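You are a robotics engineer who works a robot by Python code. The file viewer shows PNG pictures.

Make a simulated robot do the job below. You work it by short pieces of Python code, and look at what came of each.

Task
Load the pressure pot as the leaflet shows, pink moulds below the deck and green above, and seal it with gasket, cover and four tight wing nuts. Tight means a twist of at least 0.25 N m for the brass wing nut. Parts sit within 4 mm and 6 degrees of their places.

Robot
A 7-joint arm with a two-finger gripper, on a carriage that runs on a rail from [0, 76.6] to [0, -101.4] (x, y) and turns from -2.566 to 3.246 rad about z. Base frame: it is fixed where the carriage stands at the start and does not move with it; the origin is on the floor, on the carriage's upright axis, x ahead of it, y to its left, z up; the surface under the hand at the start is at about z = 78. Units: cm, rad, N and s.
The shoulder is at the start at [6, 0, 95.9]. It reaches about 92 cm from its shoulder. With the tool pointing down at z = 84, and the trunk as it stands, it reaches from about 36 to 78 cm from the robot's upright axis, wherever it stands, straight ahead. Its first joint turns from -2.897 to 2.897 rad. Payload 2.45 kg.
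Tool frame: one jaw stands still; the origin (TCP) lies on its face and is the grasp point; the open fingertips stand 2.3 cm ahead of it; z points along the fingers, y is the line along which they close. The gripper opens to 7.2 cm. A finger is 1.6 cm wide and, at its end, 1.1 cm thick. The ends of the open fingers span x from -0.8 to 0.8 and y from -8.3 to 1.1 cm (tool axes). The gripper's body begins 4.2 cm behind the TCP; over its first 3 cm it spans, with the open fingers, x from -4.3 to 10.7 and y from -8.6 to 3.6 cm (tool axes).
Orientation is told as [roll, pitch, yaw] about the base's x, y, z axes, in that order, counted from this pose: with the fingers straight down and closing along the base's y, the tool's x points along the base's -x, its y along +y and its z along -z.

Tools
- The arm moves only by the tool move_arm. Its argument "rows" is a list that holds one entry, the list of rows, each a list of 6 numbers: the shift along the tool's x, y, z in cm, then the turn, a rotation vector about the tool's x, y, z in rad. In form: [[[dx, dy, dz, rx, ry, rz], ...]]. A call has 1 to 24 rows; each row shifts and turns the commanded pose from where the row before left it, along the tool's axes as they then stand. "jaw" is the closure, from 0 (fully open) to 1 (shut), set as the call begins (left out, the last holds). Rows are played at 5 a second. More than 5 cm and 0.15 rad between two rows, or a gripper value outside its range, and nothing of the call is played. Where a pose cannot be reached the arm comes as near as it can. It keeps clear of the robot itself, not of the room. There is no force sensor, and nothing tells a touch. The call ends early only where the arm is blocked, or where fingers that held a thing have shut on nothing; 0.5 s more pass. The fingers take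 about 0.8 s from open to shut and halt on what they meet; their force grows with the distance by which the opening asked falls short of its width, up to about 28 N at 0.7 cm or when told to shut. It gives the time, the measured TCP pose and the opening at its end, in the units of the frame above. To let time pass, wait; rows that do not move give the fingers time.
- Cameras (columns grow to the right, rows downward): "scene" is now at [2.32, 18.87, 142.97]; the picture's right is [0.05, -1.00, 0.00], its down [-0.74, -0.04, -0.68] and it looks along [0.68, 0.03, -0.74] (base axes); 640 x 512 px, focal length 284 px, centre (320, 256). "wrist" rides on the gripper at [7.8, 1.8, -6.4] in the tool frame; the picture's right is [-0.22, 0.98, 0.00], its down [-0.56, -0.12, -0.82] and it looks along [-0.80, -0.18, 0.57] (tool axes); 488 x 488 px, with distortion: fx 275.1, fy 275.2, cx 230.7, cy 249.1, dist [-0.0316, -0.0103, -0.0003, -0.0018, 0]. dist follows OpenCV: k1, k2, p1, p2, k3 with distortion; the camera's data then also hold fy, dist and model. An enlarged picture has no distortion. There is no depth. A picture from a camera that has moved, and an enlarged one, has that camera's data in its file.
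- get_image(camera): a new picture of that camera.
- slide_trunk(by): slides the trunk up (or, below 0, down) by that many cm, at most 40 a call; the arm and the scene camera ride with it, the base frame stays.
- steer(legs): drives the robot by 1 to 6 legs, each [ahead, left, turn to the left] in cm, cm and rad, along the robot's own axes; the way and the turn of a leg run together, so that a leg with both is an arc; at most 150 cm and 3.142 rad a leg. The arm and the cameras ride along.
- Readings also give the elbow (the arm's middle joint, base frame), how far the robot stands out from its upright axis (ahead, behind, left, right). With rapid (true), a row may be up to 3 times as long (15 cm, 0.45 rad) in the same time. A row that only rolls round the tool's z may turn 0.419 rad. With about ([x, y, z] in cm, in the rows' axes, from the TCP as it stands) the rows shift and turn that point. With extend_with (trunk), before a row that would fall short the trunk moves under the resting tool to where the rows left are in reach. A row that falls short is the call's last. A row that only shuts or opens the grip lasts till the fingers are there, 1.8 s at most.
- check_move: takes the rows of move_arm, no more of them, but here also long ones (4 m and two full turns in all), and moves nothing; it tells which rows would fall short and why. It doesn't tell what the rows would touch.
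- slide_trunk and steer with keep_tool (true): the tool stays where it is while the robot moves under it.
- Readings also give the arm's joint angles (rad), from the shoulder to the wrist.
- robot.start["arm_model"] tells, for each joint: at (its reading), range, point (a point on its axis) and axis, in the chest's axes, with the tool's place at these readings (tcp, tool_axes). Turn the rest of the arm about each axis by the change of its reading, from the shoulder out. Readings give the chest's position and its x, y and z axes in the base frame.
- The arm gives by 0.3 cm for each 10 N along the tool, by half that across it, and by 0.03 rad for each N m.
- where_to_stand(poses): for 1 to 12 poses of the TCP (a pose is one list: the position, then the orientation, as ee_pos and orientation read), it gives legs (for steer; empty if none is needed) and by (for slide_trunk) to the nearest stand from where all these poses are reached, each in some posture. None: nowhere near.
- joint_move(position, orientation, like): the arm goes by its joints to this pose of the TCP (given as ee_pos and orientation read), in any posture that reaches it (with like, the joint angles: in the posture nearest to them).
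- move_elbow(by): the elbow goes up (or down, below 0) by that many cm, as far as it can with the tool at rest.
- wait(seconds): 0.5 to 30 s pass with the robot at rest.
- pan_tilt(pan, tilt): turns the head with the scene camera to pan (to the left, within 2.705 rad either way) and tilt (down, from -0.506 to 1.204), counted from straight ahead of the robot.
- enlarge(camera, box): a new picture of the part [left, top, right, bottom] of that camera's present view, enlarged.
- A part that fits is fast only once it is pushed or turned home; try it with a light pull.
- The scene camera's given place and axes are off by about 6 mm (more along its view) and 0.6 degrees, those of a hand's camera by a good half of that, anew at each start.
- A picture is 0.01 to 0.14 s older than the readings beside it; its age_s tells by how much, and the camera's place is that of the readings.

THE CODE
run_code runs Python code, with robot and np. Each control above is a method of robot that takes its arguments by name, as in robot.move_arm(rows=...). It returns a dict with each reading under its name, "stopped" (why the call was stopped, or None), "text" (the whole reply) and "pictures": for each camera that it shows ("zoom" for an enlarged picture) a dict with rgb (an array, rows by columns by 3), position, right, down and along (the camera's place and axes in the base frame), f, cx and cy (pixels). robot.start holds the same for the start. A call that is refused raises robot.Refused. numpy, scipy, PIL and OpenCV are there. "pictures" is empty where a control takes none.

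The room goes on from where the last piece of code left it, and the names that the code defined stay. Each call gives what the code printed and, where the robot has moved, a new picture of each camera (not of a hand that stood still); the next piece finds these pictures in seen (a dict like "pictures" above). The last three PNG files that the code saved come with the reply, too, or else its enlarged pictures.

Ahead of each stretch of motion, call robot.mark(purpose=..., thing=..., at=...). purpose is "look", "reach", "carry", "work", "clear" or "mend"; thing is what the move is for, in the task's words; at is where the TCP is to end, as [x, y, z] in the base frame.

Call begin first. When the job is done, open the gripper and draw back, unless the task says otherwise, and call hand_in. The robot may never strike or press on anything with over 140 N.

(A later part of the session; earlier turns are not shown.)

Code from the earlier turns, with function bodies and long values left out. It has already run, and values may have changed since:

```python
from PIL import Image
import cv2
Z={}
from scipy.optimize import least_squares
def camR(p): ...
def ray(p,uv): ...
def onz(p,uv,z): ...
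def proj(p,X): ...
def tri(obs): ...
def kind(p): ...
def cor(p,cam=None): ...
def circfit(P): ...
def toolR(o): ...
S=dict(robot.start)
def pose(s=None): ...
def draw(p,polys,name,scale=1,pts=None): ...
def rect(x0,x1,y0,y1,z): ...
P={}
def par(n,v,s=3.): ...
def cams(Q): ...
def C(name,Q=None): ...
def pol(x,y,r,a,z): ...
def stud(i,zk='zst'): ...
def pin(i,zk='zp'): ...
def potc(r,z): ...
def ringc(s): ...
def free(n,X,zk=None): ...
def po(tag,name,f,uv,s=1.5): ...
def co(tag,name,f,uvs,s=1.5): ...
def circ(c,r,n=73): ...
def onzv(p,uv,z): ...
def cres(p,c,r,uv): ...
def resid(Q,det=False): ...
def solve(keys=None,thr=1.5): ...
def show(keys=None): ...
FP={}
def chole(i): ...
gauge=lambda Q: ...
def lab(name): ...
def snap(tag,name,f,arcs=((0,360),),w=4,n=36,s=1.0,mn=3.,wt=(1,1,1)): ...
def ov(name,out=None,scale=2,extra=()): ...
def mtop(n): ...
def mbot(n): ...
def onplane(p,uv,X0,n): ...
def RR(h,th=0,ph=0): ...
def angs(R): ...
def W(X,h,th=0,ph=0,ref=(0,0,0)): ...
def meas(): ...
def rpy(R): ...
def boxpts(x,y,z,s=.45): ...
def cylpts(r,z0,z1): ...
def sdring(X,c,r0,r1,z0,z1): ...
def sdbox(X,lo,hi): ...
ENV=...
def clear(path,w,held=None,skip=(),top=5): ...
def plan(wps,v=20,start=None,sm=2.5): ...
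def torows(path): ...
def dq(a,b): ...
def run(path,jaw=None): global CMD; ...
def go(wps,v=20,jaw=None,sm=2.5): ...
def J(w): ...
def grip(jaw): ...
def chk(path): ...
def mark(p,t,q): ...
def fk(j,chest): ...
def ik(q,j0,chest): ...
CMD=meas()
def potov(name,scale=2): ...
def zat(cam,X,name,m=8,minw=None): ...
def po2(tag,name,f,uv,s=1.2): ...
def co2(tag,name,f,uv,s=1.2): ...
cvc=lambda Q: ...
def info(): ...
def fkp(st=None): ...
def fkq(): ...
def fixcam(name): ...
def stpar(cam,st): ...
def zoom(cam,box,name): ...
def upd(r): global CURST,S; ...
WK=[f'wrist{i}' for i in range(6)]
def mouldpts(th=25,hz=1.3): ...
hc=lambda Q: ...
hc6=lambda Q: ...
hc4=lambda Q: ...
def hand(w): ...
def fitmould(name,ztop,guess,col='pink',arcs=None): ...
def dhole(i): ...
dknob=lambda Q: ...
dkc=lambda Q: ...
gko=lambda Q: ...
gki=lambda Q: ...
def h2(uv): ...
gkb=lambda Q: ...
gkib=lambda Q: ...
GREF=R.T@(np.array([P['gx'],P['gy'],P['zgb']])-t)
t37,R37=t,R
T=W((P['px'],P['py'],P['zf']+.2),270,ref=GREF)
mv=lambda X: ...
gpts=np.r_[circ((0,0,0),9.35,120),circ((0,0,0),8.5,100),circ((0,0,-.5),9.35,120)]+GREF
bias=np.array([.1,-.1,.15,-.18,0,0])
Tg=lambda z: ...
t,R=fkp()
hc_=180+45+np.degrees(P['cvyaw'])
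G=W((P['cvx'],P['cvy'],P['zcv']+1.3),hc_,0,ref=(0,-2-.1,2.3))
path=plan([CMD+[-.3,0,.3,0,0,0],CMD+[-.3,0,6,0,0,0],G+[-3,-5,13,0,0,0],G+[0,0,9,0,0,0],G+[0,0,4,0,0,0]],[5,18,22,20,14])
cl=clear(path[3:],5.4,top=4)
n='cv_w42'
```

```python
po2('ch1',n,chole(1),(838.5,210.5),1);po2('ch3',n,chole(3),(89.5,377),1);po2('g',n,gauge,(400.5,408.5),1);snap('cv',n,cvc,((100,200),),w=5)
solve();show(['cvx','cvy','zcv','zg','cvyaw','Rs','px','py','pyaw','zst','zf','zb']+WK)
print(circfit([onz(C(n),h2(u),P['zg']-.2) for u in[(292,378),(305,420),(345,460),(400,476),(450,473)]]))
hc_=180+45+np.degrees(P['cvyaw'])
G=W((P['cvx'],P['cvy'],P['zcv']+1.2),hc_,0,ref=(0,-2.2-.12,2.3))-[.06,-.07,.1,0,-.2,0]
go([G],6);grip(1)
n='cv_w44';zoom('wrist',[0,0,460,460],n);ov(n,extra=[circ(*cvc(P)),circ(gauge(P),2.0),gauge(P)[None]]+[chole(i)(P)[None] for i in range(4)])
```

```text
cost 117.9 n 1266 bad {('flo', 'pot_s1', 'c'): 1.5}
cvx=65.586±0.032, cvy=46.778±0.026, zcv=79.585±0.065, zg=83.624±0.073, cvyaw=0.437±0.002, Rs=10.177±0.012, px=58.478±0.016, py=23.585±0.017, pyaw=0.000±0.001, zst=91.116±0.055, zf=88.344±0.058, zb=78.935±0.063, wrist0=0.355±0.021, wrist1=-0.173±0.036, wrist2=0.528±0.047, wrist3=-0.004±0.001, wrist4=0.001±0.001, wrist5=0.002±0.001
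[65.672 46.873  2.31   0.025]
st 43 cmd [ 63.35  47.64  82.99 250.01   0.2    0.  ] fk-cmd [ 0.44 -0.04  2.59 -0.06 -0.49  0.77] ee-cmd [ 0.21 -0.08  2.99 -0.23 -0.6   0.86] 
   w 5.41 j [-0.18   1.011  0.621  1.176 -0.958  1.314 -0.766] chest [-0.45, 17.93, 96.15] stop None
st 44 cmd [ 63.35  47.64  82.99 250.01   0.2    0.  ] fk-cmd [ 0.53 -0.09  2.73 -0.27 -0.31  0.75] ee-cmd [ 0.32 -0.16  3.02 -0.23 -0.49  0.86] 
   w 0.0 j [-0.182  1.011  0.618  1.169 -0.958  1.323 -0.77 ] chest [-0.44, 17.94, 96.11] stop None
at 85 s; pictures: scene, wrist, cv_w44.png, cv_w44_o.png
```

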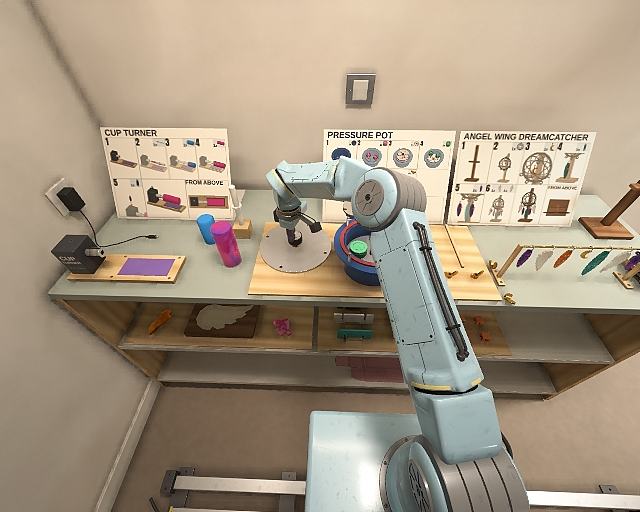

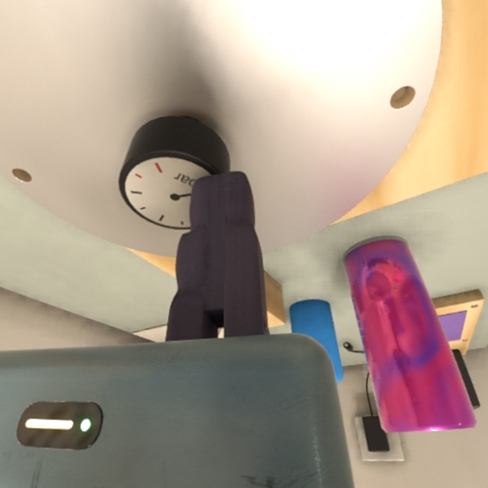

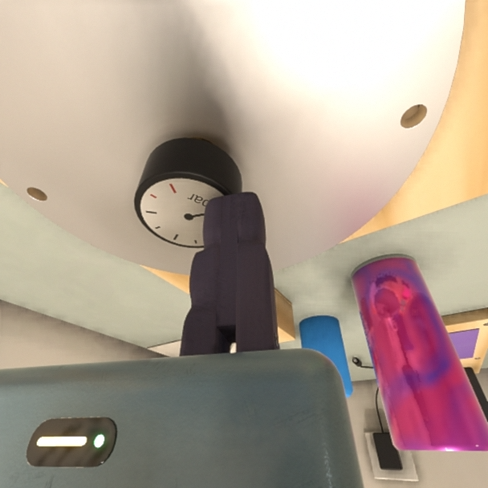

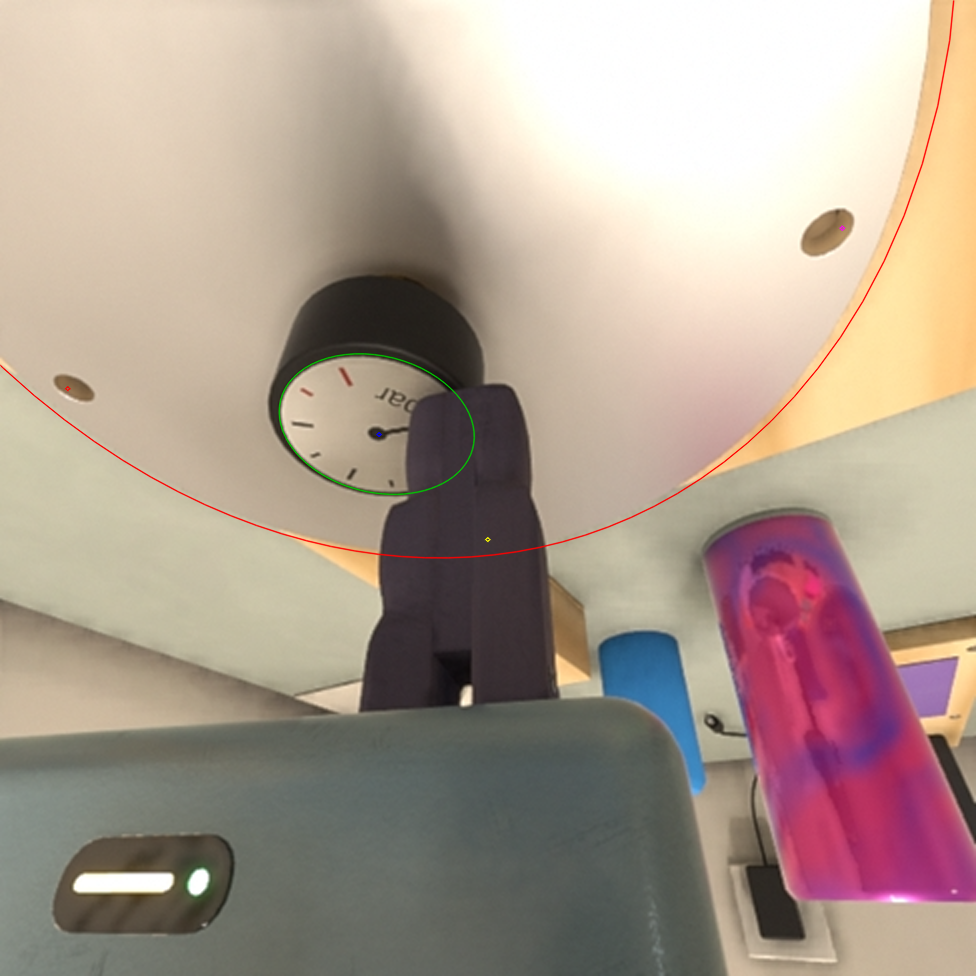

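```python
G=W((P['cvx'],P['cvy'],P['zcv']+1.2),hc_,0,ref=(0,-2.25-.6,2.3))-[.06,-.07,.1,0,-.2,0]
mark('mend','cover',G+[0,0,4.2,0,0,0])
go([CMD+[0,0,3.8,0,0,0],G+[0,0,4.2,0,0,0]],[10,4],jaw=J(6.2),sm=1.5)
print(S['text'])
n='cv_w45';zoom('wrist',[0,0,460,460],n);ov(n,extra=[circ(*cvc(P)),circ(gauge(P)-[0,0,.15],2.2),gauge(P)[None]]+[chole(i)(P)[None] for i in range(4)])
zat('scene',np.r_[circ(*cvc(P))],'cv_s45',10);ov('cv_s45',extra=[circ(*cvc(P)),circ(gauge(P)-[0,0,.15],2.2),circ(*potc('Rf','zf')(P))]+[chole(i)(P)[None] for i in range(4)])
```

```text
st 45 cmd [ 62.85  47.82  87.19 250.01   0.2    0.  ] fk-cmd [ 0.12  0.1   0.03  0.01 -0.01 -0.08] ee-cmd [ 0.26  0.02  0.16 -0.11 -0.03  0.06] 
   w 6.18 j [-0.175  0.99   0.649  1.18  -0.972  1.365 -0.775] chest [0.02, 18.0, 96.04] stop None
clock: 87.4
ee_pos: [63.11, 47.84, 87.35]
orientation: [-0.001, 0.003, 1.22]
width: 6.18
joint angles: [-0.175, 0.99, 0.649, 1.18, -0.972, 1.365, -0.775]
elbow: [40.73, 26.6, 115.78]
joints allow a turn about the tool's z of: [5.585, -2.269]
trunk travel left (down, up): [-44.2, 14.8]
robot x, y, heading: [-0.14, 18.17, -0.003]
stands out: [71.1, 22.8, 79.5, 140.6]
chest position: [0.02, 18.0, 96.04]
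chest axes: [[1.0, -0.001, -0.0001], [0.001, 1.0, 0.0], [0.0001, 0.0, 1.0]]
head pan, tilt: [0.049, 0.827]
at 87 s; pictures: scene, wrist, cv_w45_o.png, cv_s45.png, cv_s45_o.png
```

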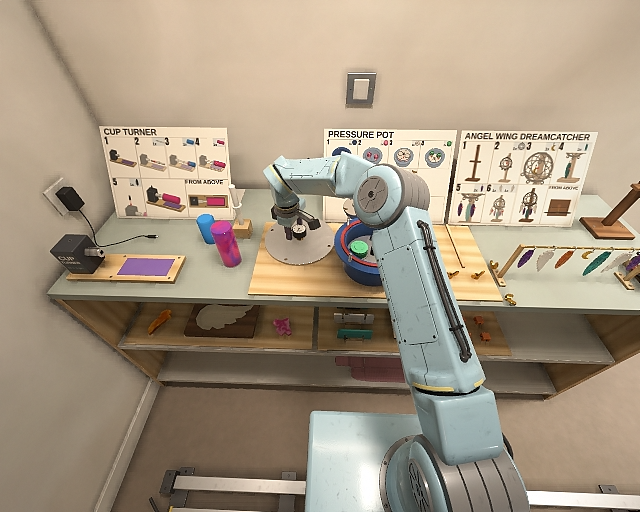

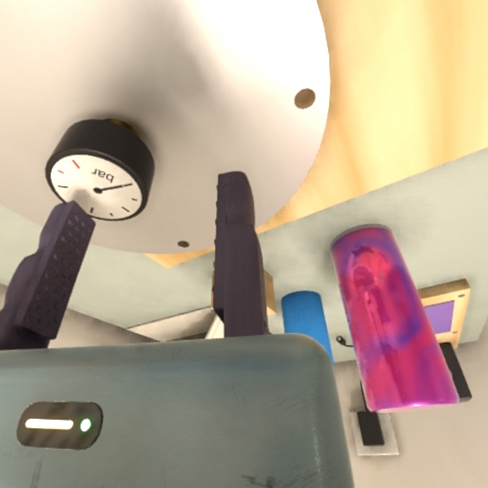

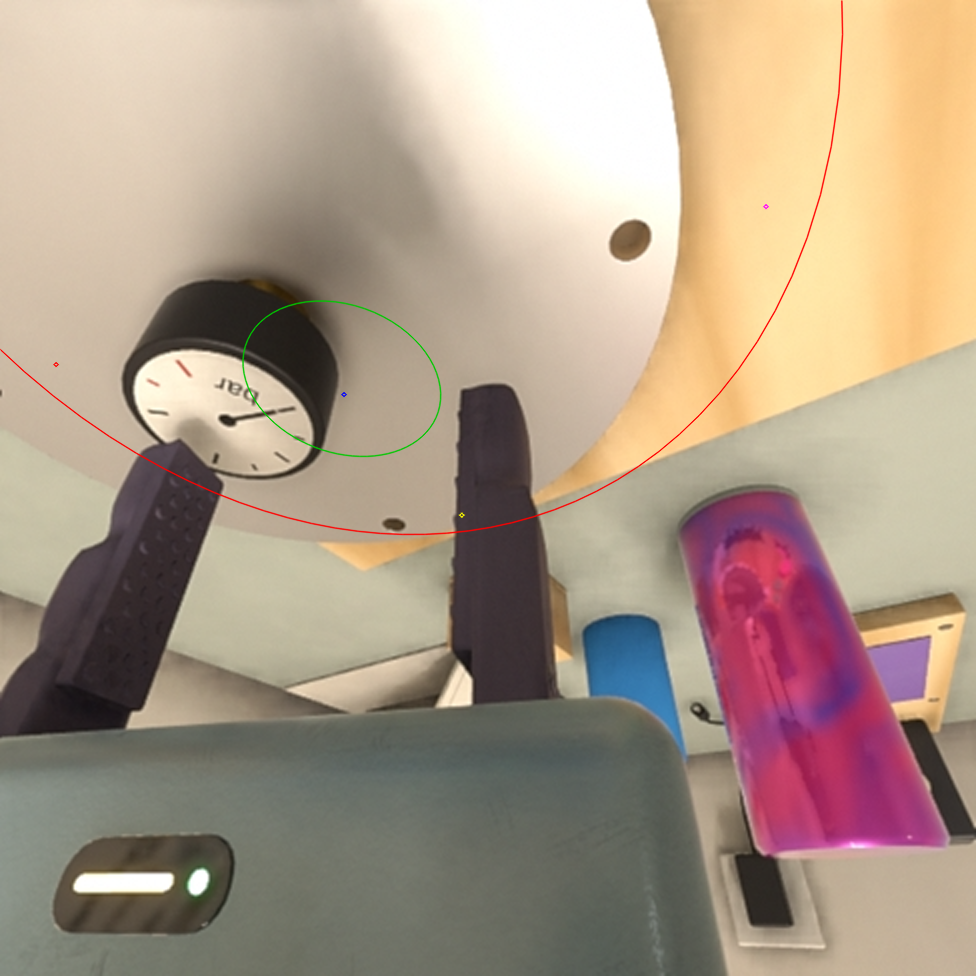

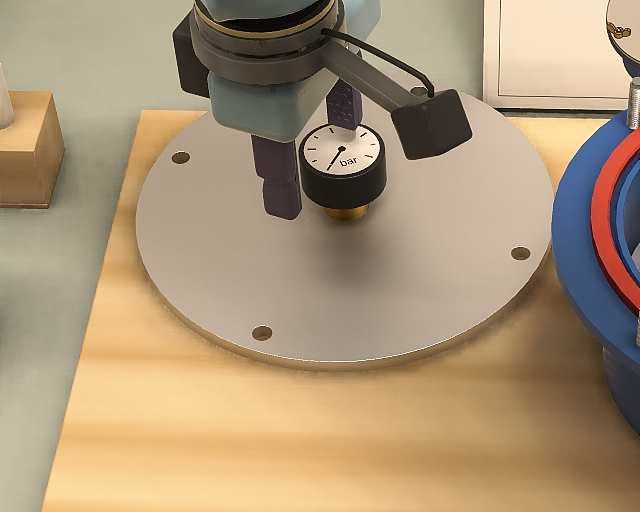

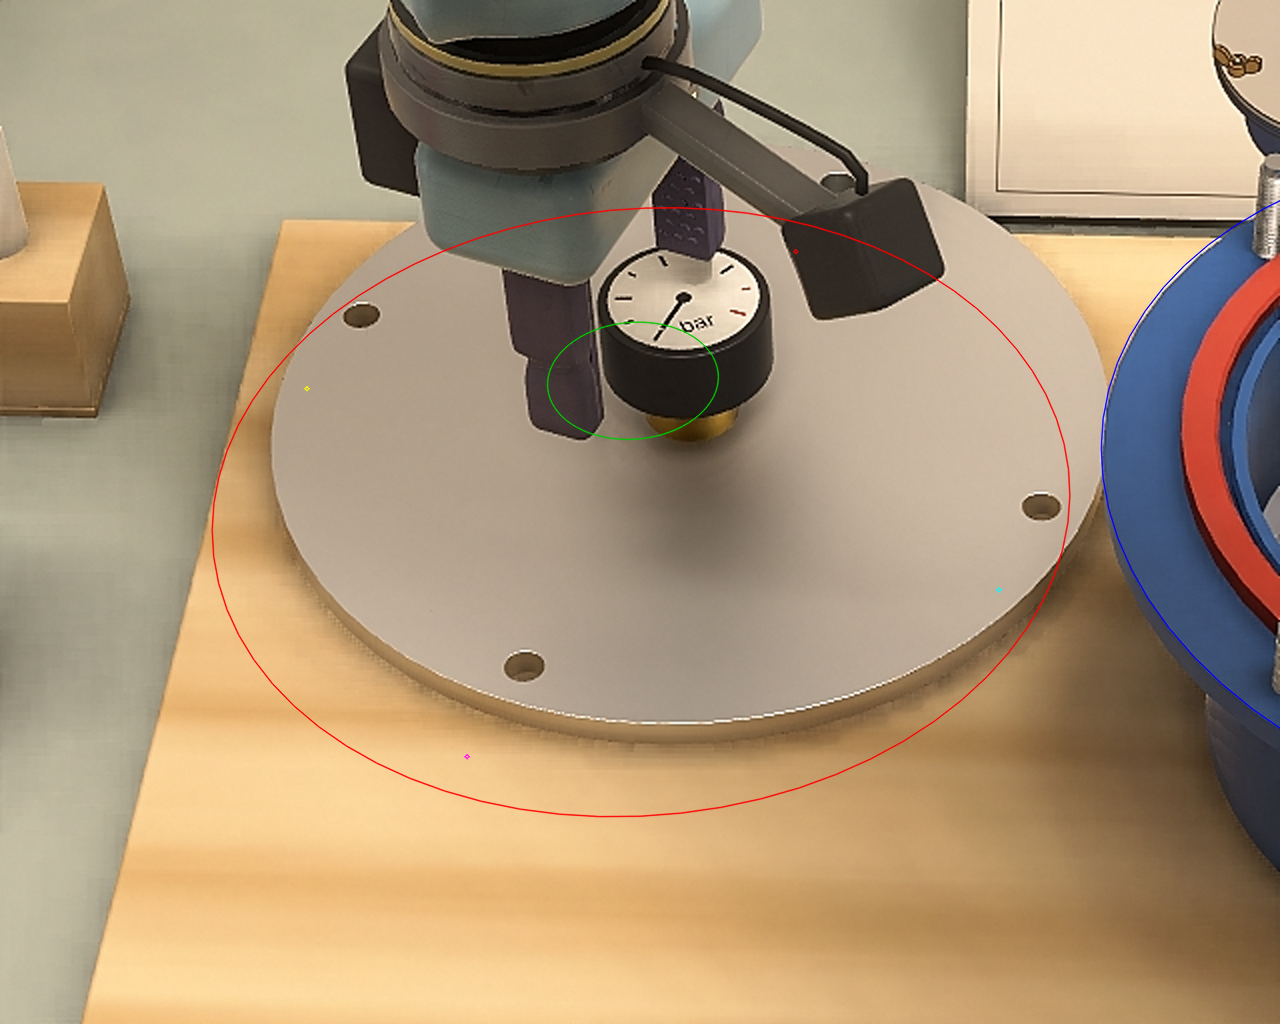

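```python
par('c2x',68.9);par('c2y',45.5);par('c2yaw',.44,.3)
def chole2(i): return lambda Q: pol(Q['c2x'],Q['c2y'],Q['Rs'],Q['c2yaw']+np.pi/4+i*np.pi/2,Q['zcv'])
gauge2=lambda Q:np.array([Q['c2x'],Q['c2y'],Q['zg']]);cvc2=lambda Q:(np.array([Q['c2x'],Q['c2y'],Q['zcv']]),Q['Rcv'])
po2('ch1',n,chole2(1),(630,240),1);po2('ch0',n,chole2(0),(394,524),1);po2('g',n,gauge2,(227.5,419.5),1)
for i,u in enumerate([(361,315),(524,666),(1041,506)]): po2(f'ch{i}','cv_s45',chole2(i),u,2)
solve(['c2x','c2y','c2yaw']);show(['c2x','c2y','c2yaw'])
print({k:v for k,v in resid(P,True).items() if k[1] in(n,'cv_s45')})
ENV['cover']=lambda X:sdring(X,(P['c2x'],P['c2y']),0,11.3,70,P['zcv']);ENV['gauge']=lambda X:sdring(X,(P['c2x'],P['c2y']),0,2.22,70,P['zg'])
hc_=180+45+np.degrees(P['c2yaw'])
G=W((P['c2x'],P['c2y'],P['zcv']+1.2),hc_,0,ref=(0,-2.22-.45,2.3))-[.08,0,.05,0,-.1,0]
path=plan([G+[0,0,4.2,0,0,0],G+[0,0,3.3,0,0,0]],[8,3]);print(clear(np.r_[path,[G]],6.2));chk(np.r_[path,[G,G+[0,0,15,0,0,0]]])
mark('mend','cover',G);run(path)
n='cv_w46';zoom('wrist',[0,0,460,460],n);ov(n,extra=[circ(*cvc2(P)),circ(gauge2(P)-[0,0,.15],2.2),gauge2(P)[None]]+[chole2(i)(P)[None] for i in range(4)])
```

```text
cost 100.7 n 1024 bad {('flo', 'pot_s1', 'c'): 1.5}
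c2x=68.567±0.039, c2y=45.803±0.036, c2yaw=0.439±0.005
{('ch1', 'cv_w45'): array([ 0.359, -0.451]), ('ch0', 'cv_w45'): array([-0.326,  0.734]), ('g', 'cv_w45'): array([-1.414,  0.273]), ('ch0', 'cv_s45'): array([-0.864,  0.296]), ('ch1', 'cv_s45'): array([-0.76 ,  0.462]), ('ch2', 'cv_s45'): array([-0.685,  0.358])}
[((0.53, 8), ('fix', 'gauge')), ((1.15, 8), ('fix', 'cover')), ((1.15, 8), ('mov', 'cover')), ((1.23, 8), ('mov', 'gauge')), ((1.8, 8), ('fix', 'board'))]
9 rows; every row is in reach
st 46 cmd [ 65.97  46.71  86.34 250.17   0.1    0.  ] fk-cmd [ 0.1  -0.14  0.03 -0.29  0.13 -0.05] ee-cmd [ 0.11 -0.12  0.15 -0.27  0.07  0.  ] 
   w 6.18 j [-0.178  1.051  0.621  1.051 -0.981  1.421 -0.874] chest [0.02, 18.01, 96.04] stop None
at 89 s; pictures: scene, wrist, cv_w46.png, cv_w46_o.png
```

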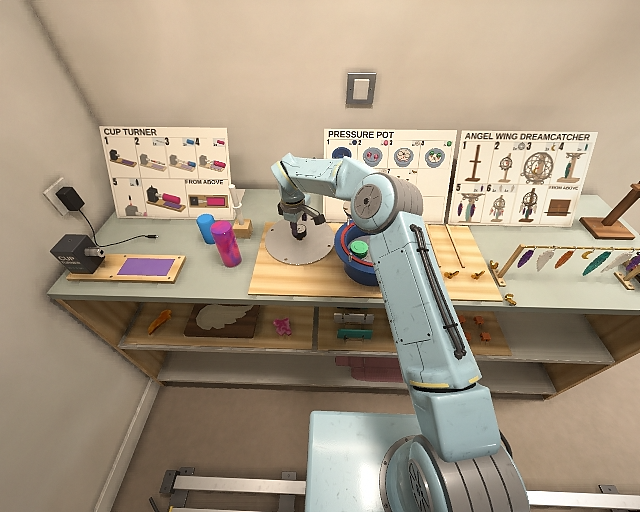

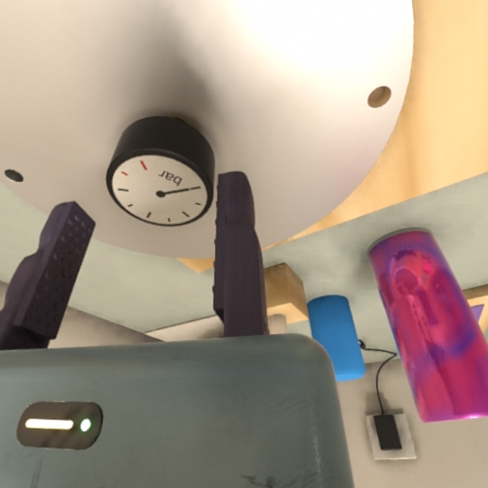

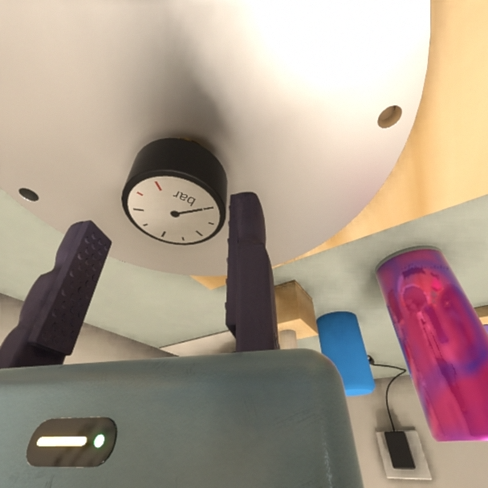

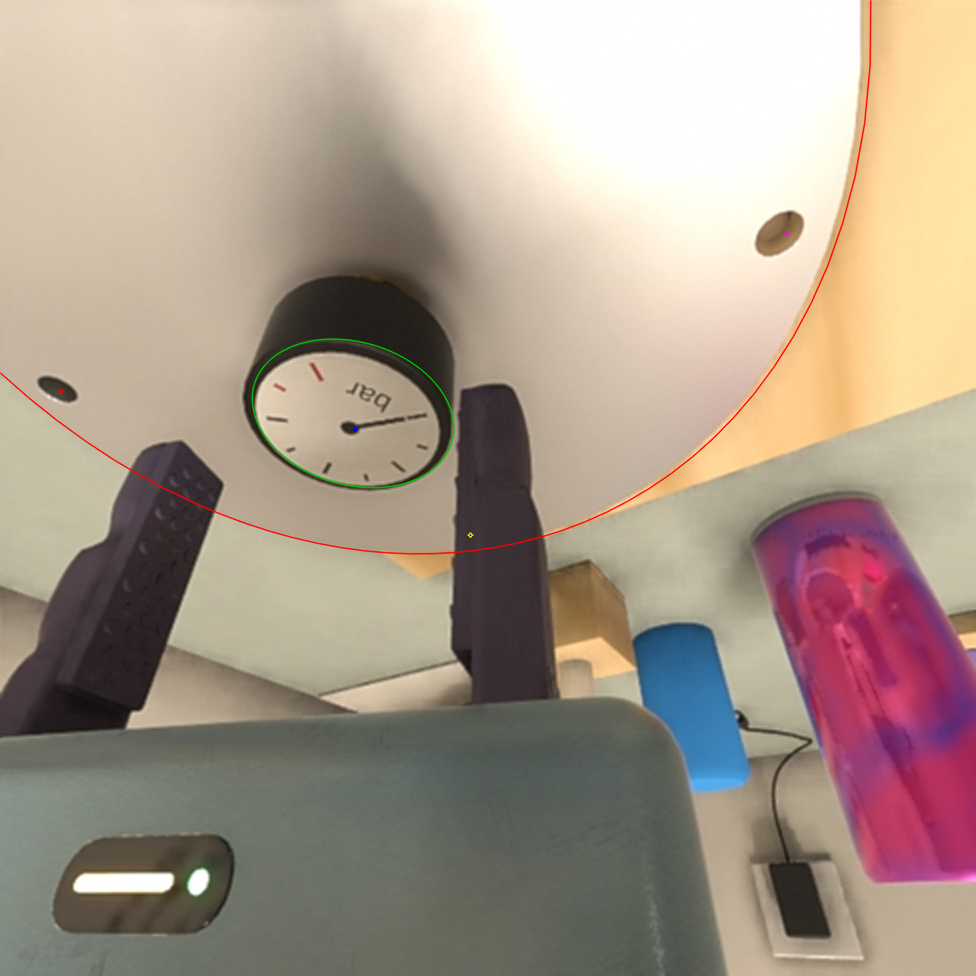

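```python
mark('reach','cover',G)
go([G+[0,0,.1,0,0,0]],5);assert dq(fkq(),CMD)[2]<.4
grip(1)
n='cv_w48';zoom('wrist',[0,0,470,470],n);ov(n,extra=[circ(*cvc2(P)),circ(gauge2(P)-[0,0,.15],2.2),gauge2(P)[None]]+[chole2(i)(P)[None] for i in range(4)])
```

```text
st 47 cmd [ 65.97  46.71  83.14 250.17   0.1    0.  ] fk-cmd [ 0.08 -0.08 -0.05 -0.24  0.08 -0.1 ] ee-cmd [ 0.19 -0.11 -0.05 -0.27  0.07  0.  ] 
   w 6.18 j [-0.178  1.091  0.613  1.073 -0.977  1.351 -0.834] chest [0.01, 18.01, 96.04] stop None
st 48 cmd [ 65.97  46.71  83.14 250.17   0.1    0.  ] fk-cmd [ 0.14 -0.15 -0.05 -0.32  0.13 -0.02] ee-cmd [ 0.26 -0.19  0.07 -0.32  0.13  0.11] 
   w 4.51 j [-0.178  1.091  0.611  1.072 -0.977  1.351 -0.834] chest [0.03, 18.0, 96.04] stop None
at 92 s; pictures: scene, wrist, cv_w48.png, cv_w48_o.png
```

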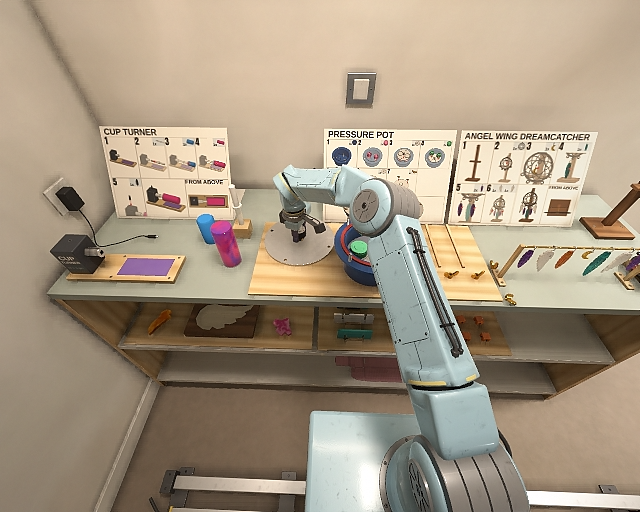

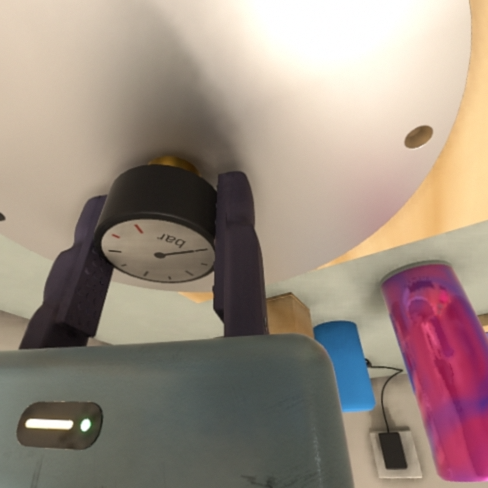

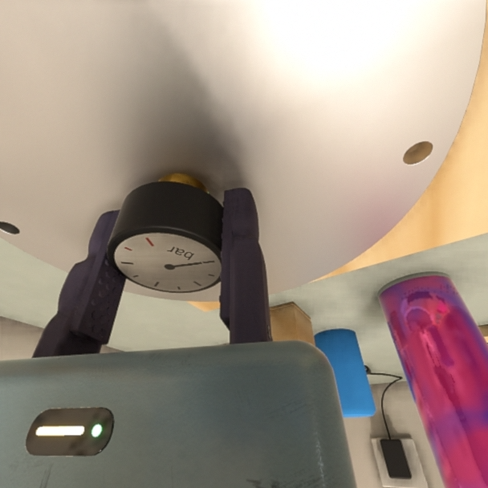

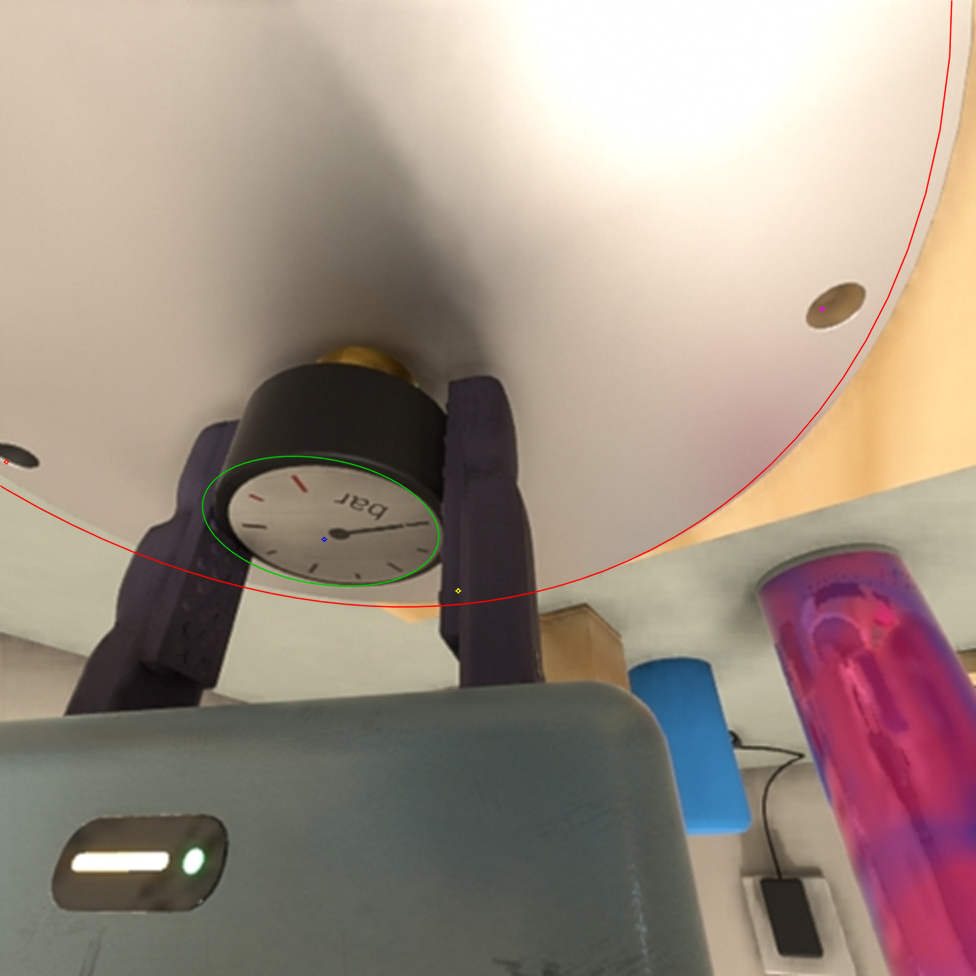

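```python
def fitcover(name,obs,x0):
    p=C(name)
    def F(x):
        r=[]
        for k,u in obs.items():
            X=np.r_[x[:2],x[2]+P['zg']-P['zcv']] if k=='g' else pol(x[0],x[1],P['Rs'],x[3]+np.pi/4+k*np.pi/2,x[2])
            r+=list(proj(p,X)[0]-h2(u))
        return r
    r=least_squares(F,x0);return r.x,np.round(r.fun,1)
cvo={1:(836,305.5),3:(13,455),'g':(339,534)}
x,rs=fitcover(n,cvo,[68.3,45.8,79.6,.44]);print(x,rs)
t,R=fkp();CREF=R.T@(x[:3]-t);CYAW=fkq()[3]-np.degrees(x[3]);print(CREF,CYAW)
CH_T=np.array([R.T@(pol(x[0],x[1],P['Rs'],x[3]+np.pi/4+k*np.pi/2,x[2])-t) for k in range(4)])
cpts=(np.r_[circ(x[:3]-[0,0,.65],11.3,90),circ(x[:3]-[0,0,.65],9,60),circ(x[:3]-[0,0,.65],6,60)]-t)@R
Tc=lambda z:W((P['px'],P['py'],z),CYAW+np.degrees(P['pyaw'])+.15,.1,ref=CREF)
path=plan([CMD+[-1,0,4,0,0,0],CMD+[-3,0,16,0,0,0],Tc(95.5),Tc(93.3)],[10,14,16,6])
cl=clear(path[2:],4.5,cpts,skip=('cover','gauge'));print(cl);chk(path);assert cl[0][0][0]>.3
mark('carry','cover',Tc(89.5));run(path)
t,R=fkp();print(t+R@CREF,P['px'],P['py'])
n='cv_w49';zoom('wrist',[0,0,470,470],n);ex=[circ(t+R@CREF,P['Rcv']),circ(*potc('Rf','zf')(P))]+[(t+R@h)[None] for h in CH_T];ov(n,extra=ex+[FP['boardFL'](P)[None]])
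zoom('scene',[322,200,429,286],'cv_s49');ov('cv_s49',extra=ex+[np.array([stud(i)(P),stud(i,'zf')(P)]) for i in range(4)])
```

```text
[68.269 45.888 79.516  0.432] [ 0.1  0.2  0.   0.2 -0.2 -0.3]
[-0.13  -2.251  3.566] 225.1147069396189
[((1.28, 3), ('held', 'flange')), ((1.36, 0), ('held', 'leaflet')), ((1.51, 0), ('held', 'board')), ((1.68, 16), ('held', 'stud2')), ((1.7, 16), ('held', 'stud3'))]
18 rows; every row is in reach
st 49 cmd [ 56.79  25.08  96.87 225.28   0.1    0.  ] fk-cmd [ 0.02 -0.03  0.39 -0.09 -0.03 -0.14] ee-cmd [ 0.16 -0.07  0.37 -0.19 -0.1  -0.06] 
   w 4.51 j [ 0.314  0.56   0.66   1.674 -0.723  1.227 -0.658] chest [-0.04, 18.08, 95.79] stop None
[58.489 23.558 93.687] 58.47763022330381 23.585101850439358
at 97 s; pictures: scene, wrist, cv_w49_o.png, cv_s49.png, cv_s49_o.png
```

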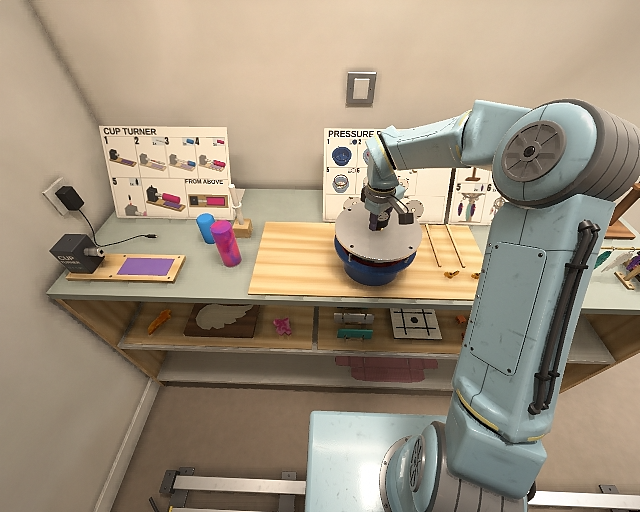

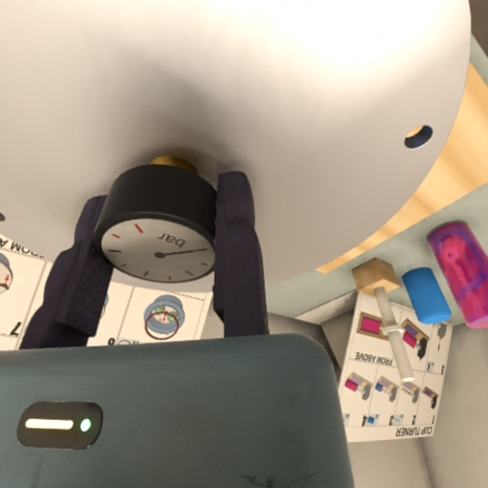

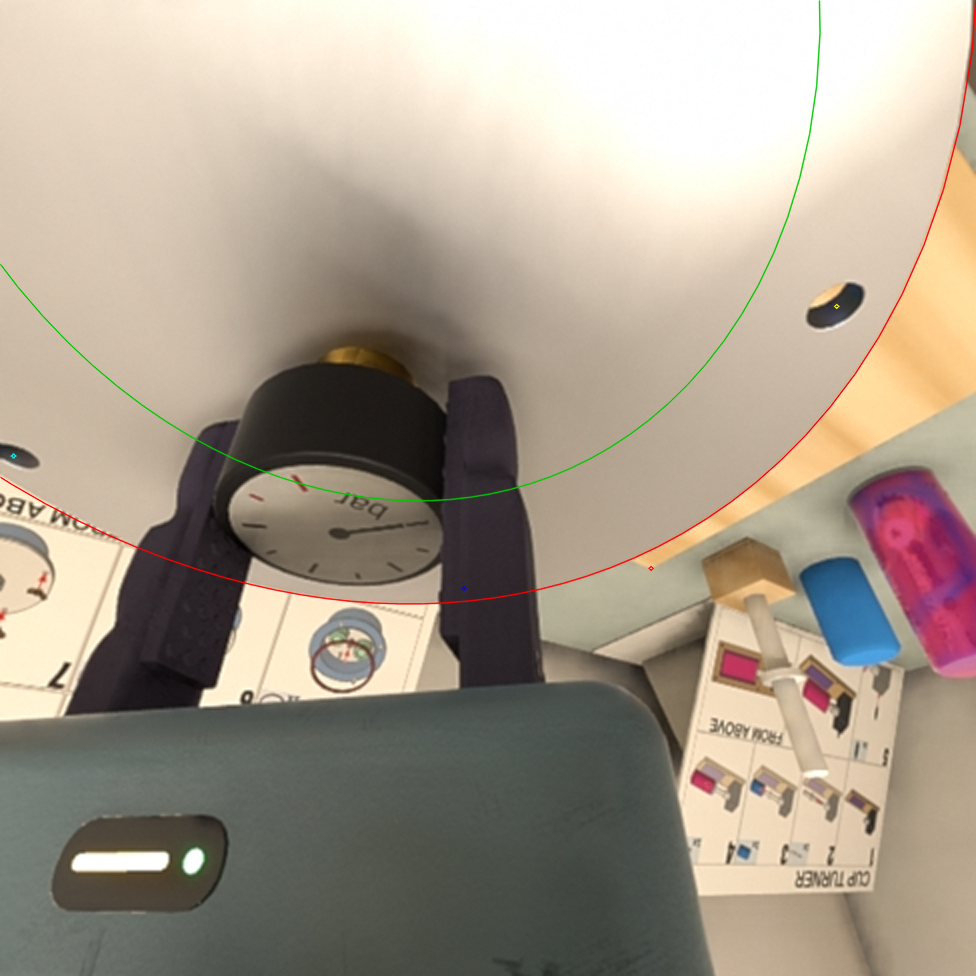

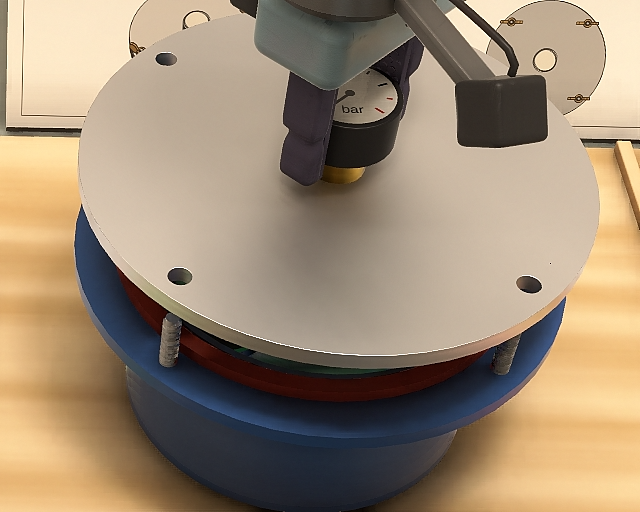

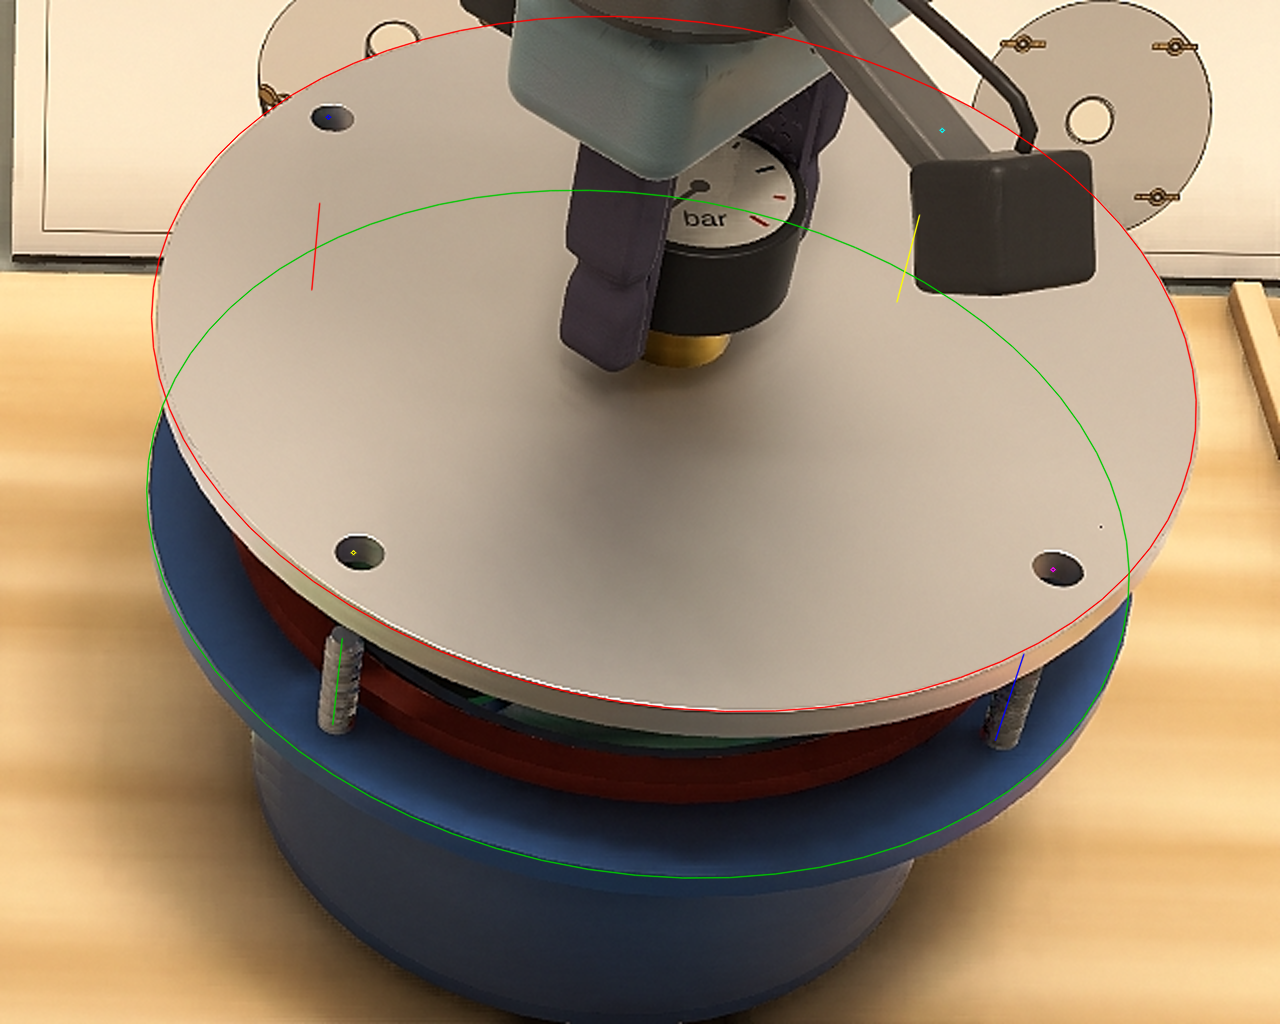

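```python
e0=dq(fkq(),CMD)
go([CMD+[0,.07,-.8,0,0,0],CMD+[0,.07,-2.6,0,0,0]],[3,3])
t,R=fkp();print(t+R@CREF)
zoom('wrist',[360,80,480,200],'cv_w50');zoom('scene',[322,200,429,286],'cv_s50')
if dq(fkq(),CMD)[2]<e0[2]+.12:
    go([CMD+[0,0,-1.5,0,0,0]],3);t,R=fkp();print(t+R@CREF)
    zoom('scene',[322,200,429,286],'cv_s51')
```

```text
st 50 cmd [ 56.79  25.15  94.27 225.28   0.1    0.  ] fk-cmd [ 0.04  0.01  0.29 -0.18  0.01 -0.18] ee-cmd [ 0.16 -0.06  0.14 -0.3   0.01 -0.23] 
   w 4.51 j [ 0.3    0.593  0.642  1.709 -0.726  1.152 -0.607] chest [-0.02, 18.08, 95.78] stop None
[58.5   23.672 90.983]
st 51 cmd [ 56.79  25.15  92.77 225.28   0.1    0.  ] fk-cmd [ 0.1  -0.    0.64 -0.19 -0.04  0.08] ee-cmd [ 0.1  -0.18  0.61 -0.42  0.01  0.06] 
   w 4.51 j [ 0.293  0.607  0.632  1.723 -0.731  1.117 -0.583] chest [-0.08, 18.07, 95.81] stop None
[58.58  23.647 89.847]
at 99 s; pictures: scene, wrist, cv_w50.png, cv_s50.png, cv_s51.png
```

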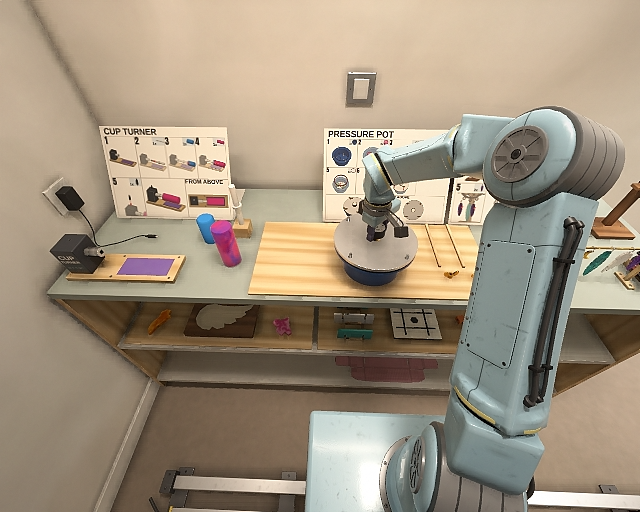

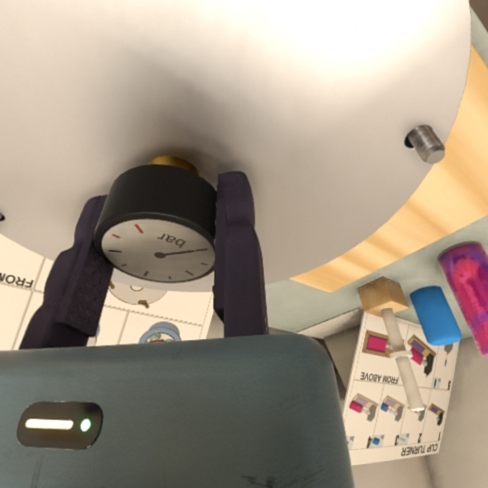

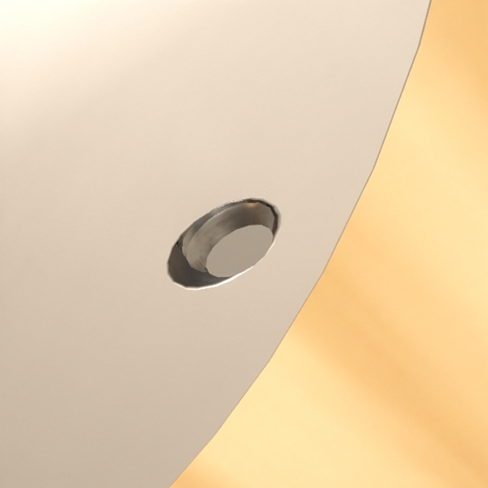

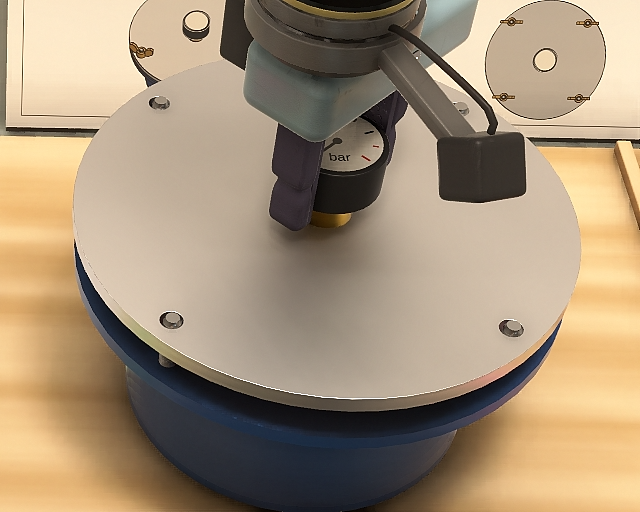

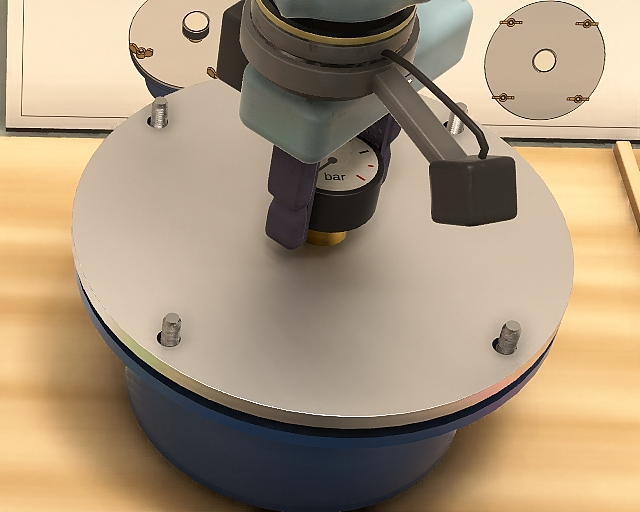

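```python
X,e=tri([(C('nut1_w35'),(246,257)),(C('p1_w8c'),(403,226)),(C('deck_s'),(234.5,311)),(C('gk_w38'),h2((848,452))),(C('nuts_w'),(389,198))]);print('hubtop',X,e)
print('hub r',circfit([onz(C('nut1_w35'),u,X[2]) for u in[(167,268),(324,240),(195,310),(300,286),(300,200),(180,230)]]),'hole',circfit([onz(C('nut1_w35'),u,X[2]) for u in[(203,263),(289,250),(240,293),(275,280),(275,228)]]))
for k,obs in dict(nearTop=[('nut1_w35',(226,173)),('p1_w8c',(425,303)),('gk_w37',h2((875,572)))],farTop=[('nut1_w35',(290,455)),('p1_w8c',(381,184)),('gk_w37',h2((909,724)))]).items():
    print(k,tri([(C(a),u) for a,u in obs]))
def crop(name,c,r,s=480):
    im=Z[name]['rgb'];M=np.array([[s/(2*r),0,-(c[0]-r)*s/(2*r)],[0,s/(2*r),-(c[1]-r)*s/(2*r)]]);return cv2.warpAffine(im,M,(s,s),flags=cv2.INTER_CUBIC)
Image.fromarray(np.concatenate([np.concatenate([crop('lying_s',(140,222),60),crop('lying_s',(370,412),60),crop('lying_s',(290,150),60)],1),np.concatenate([crop('deck_s',(236,312),48),crop('nuts_s2',(517,378),48),crop('nuts_s2',(412,162),48)],1)],0)).save('nutcrops.png')
```

```text
hubtop [54.505  1.085 79.962] 0.05483426290170954
hub r [54.503  1.088  0.767  0.008] hole [54.484  1.134  0.426  0.005]
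nearTop (array([54.762, -0.478, 80.768]), np.float64(0.036409281091003415))
farTop (array([54.242,  2.92 , 81.045]), np.float64(0.030199285927535673))
at 99 s; pictures: nutcrops.png
```

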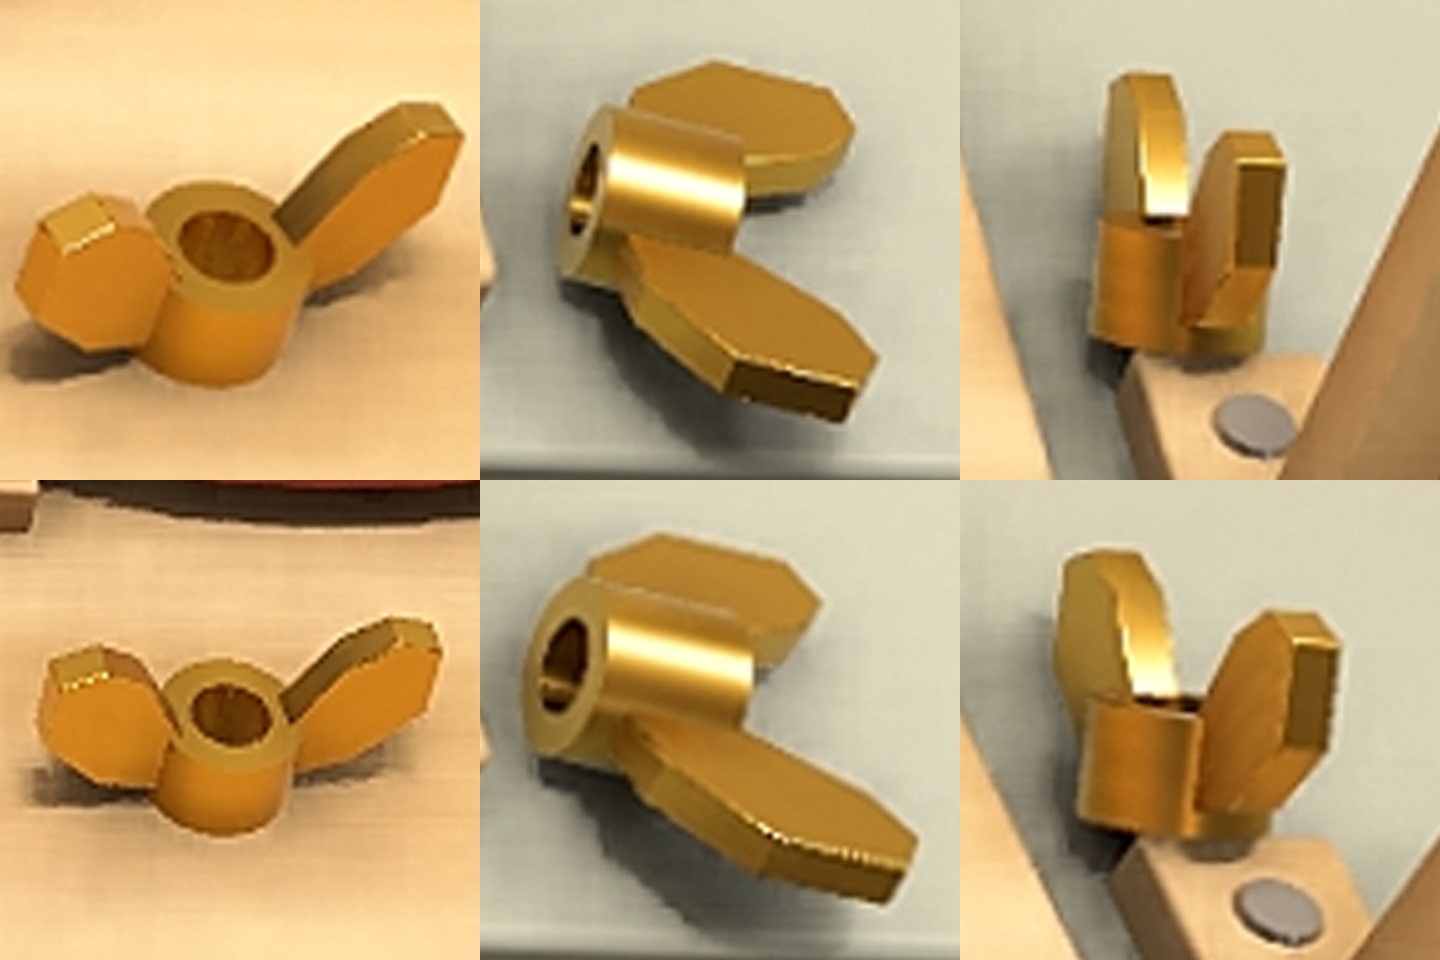

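```python
print('leaflet top',tri([(C('leaf_s'),(20,37)),(C('w0'),(367,315))]),tri([(C('leaf_s'),(620,44)),(C('w0'),(160,332))]))
print('post top',tri([(C('deck_s'),(579,154)),(C('nuts_s2'),(595,32)),(C('nuts_w'),(2,432))]))
ZC=89.65
ENV['cover']=lambda X:sdring(X,(P['px'],P['py']),0,11.35,87.6,ZC);ENV['gauge']=lambda X:sdring(X,(P['px'],P['py']),0,2.3,ZC,ZC+4.1)
for k in['p1','p2','g1','g2','deck','knob','pin0','pin1']+[f'lug{i}' for i in range(4)]: ENV.pop(k)
N1=np.array([54.505,1.085,P['zb']]);hn=278.7
NREF=np.array([0,-.75,2.3+.3])
G=W(N1,hn,ref=NREF-[0,.2,0])
mark('clear','cover',CMD+[0,0,6,0,0,0]);grip(J(5.5))
away=np.r_[RR(*CMD[3:])[:,1]*.35,0,0,0]
path=plan([CMD+away+[0,0,.5,0,0,0],CMD+away+[0,0,6,0,0,0],G+[0,2,16,0,0,0],G+[0,0,10,0,0,0],G+[0,0,2.8,0,0,0]],[5,16,22,20,12])
cl=clear(path[3:],5.5,top=4);print(cl);assert cl[0][0][0]>.3
mark('reach','wing nut',G);run(path)
zat('wrist',N1+np.array([[1,2.5,2.2],[-1,-2.5,0],[1,-2.5,2],[-1,2.5,0]]),'n1_w53')
zoom('scene',[322,200,429,286],'cv_s53');ov('cv_s53',extra=[circ((P['px'],P['py'],ZC),P['Rcv']),circ(*potc('Rf','zf')(P))]+[np.array([stud(i)(P),np.r_[stud(i)(P)[:2],ZC]]) for i in range(4)])
```

```text
leaflet top (array([ 92.292,  38.297, 104.767]), np.float64(0.024056666517385417)) (array([ 93.058,  -3.295, 104.494]), np.float64(0.04402041740659688))
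post top (array([ 55.078, -13.393,  91.606]), np.float64(0.26087657572183687))
st 52 cmd [ 56.79  25.15  92.77 225.28   0.1    0.  ] fk-cmd [ 0.13 -0.04  0.24 -0.35 -0.    0.  ] ee-cmd [ 0.12 -0.04  0.2  -0.42 -0.1   0.06] 
   w 5.51 j [ 0.291  0.613  0.628  1.726 -0.731  1.108 -0.576] chest [-0.08, 18.08, 95.78] stop None
[((0.54, 0), ('fix', 'gauge')), ((0.92, 0), ('mov', 'gauge')), ((2.15, 12), ('cam', 'stand')), ((3.1, 13), ('fix', 'board'))]
st 53 cmd [ 53.57   0.94  84.33 278.7    0.     0.  ] fk-cmd [ 0.08  0.04  0.24  0.07 -0.24  0.08] ee-cmd [ 0.06  0.03  0.29  0.02 -0.17  0.06] 
   w 5.51 j [ 0.829  0.77   0.709  1.827 -0.922  0.937 -1.742] chest [0.05, 18.19, 96.1] stop None
at 104 s; pictures: scene, wrist, n1_w53.png, cv_s53.png, cv_s53_o.png
```

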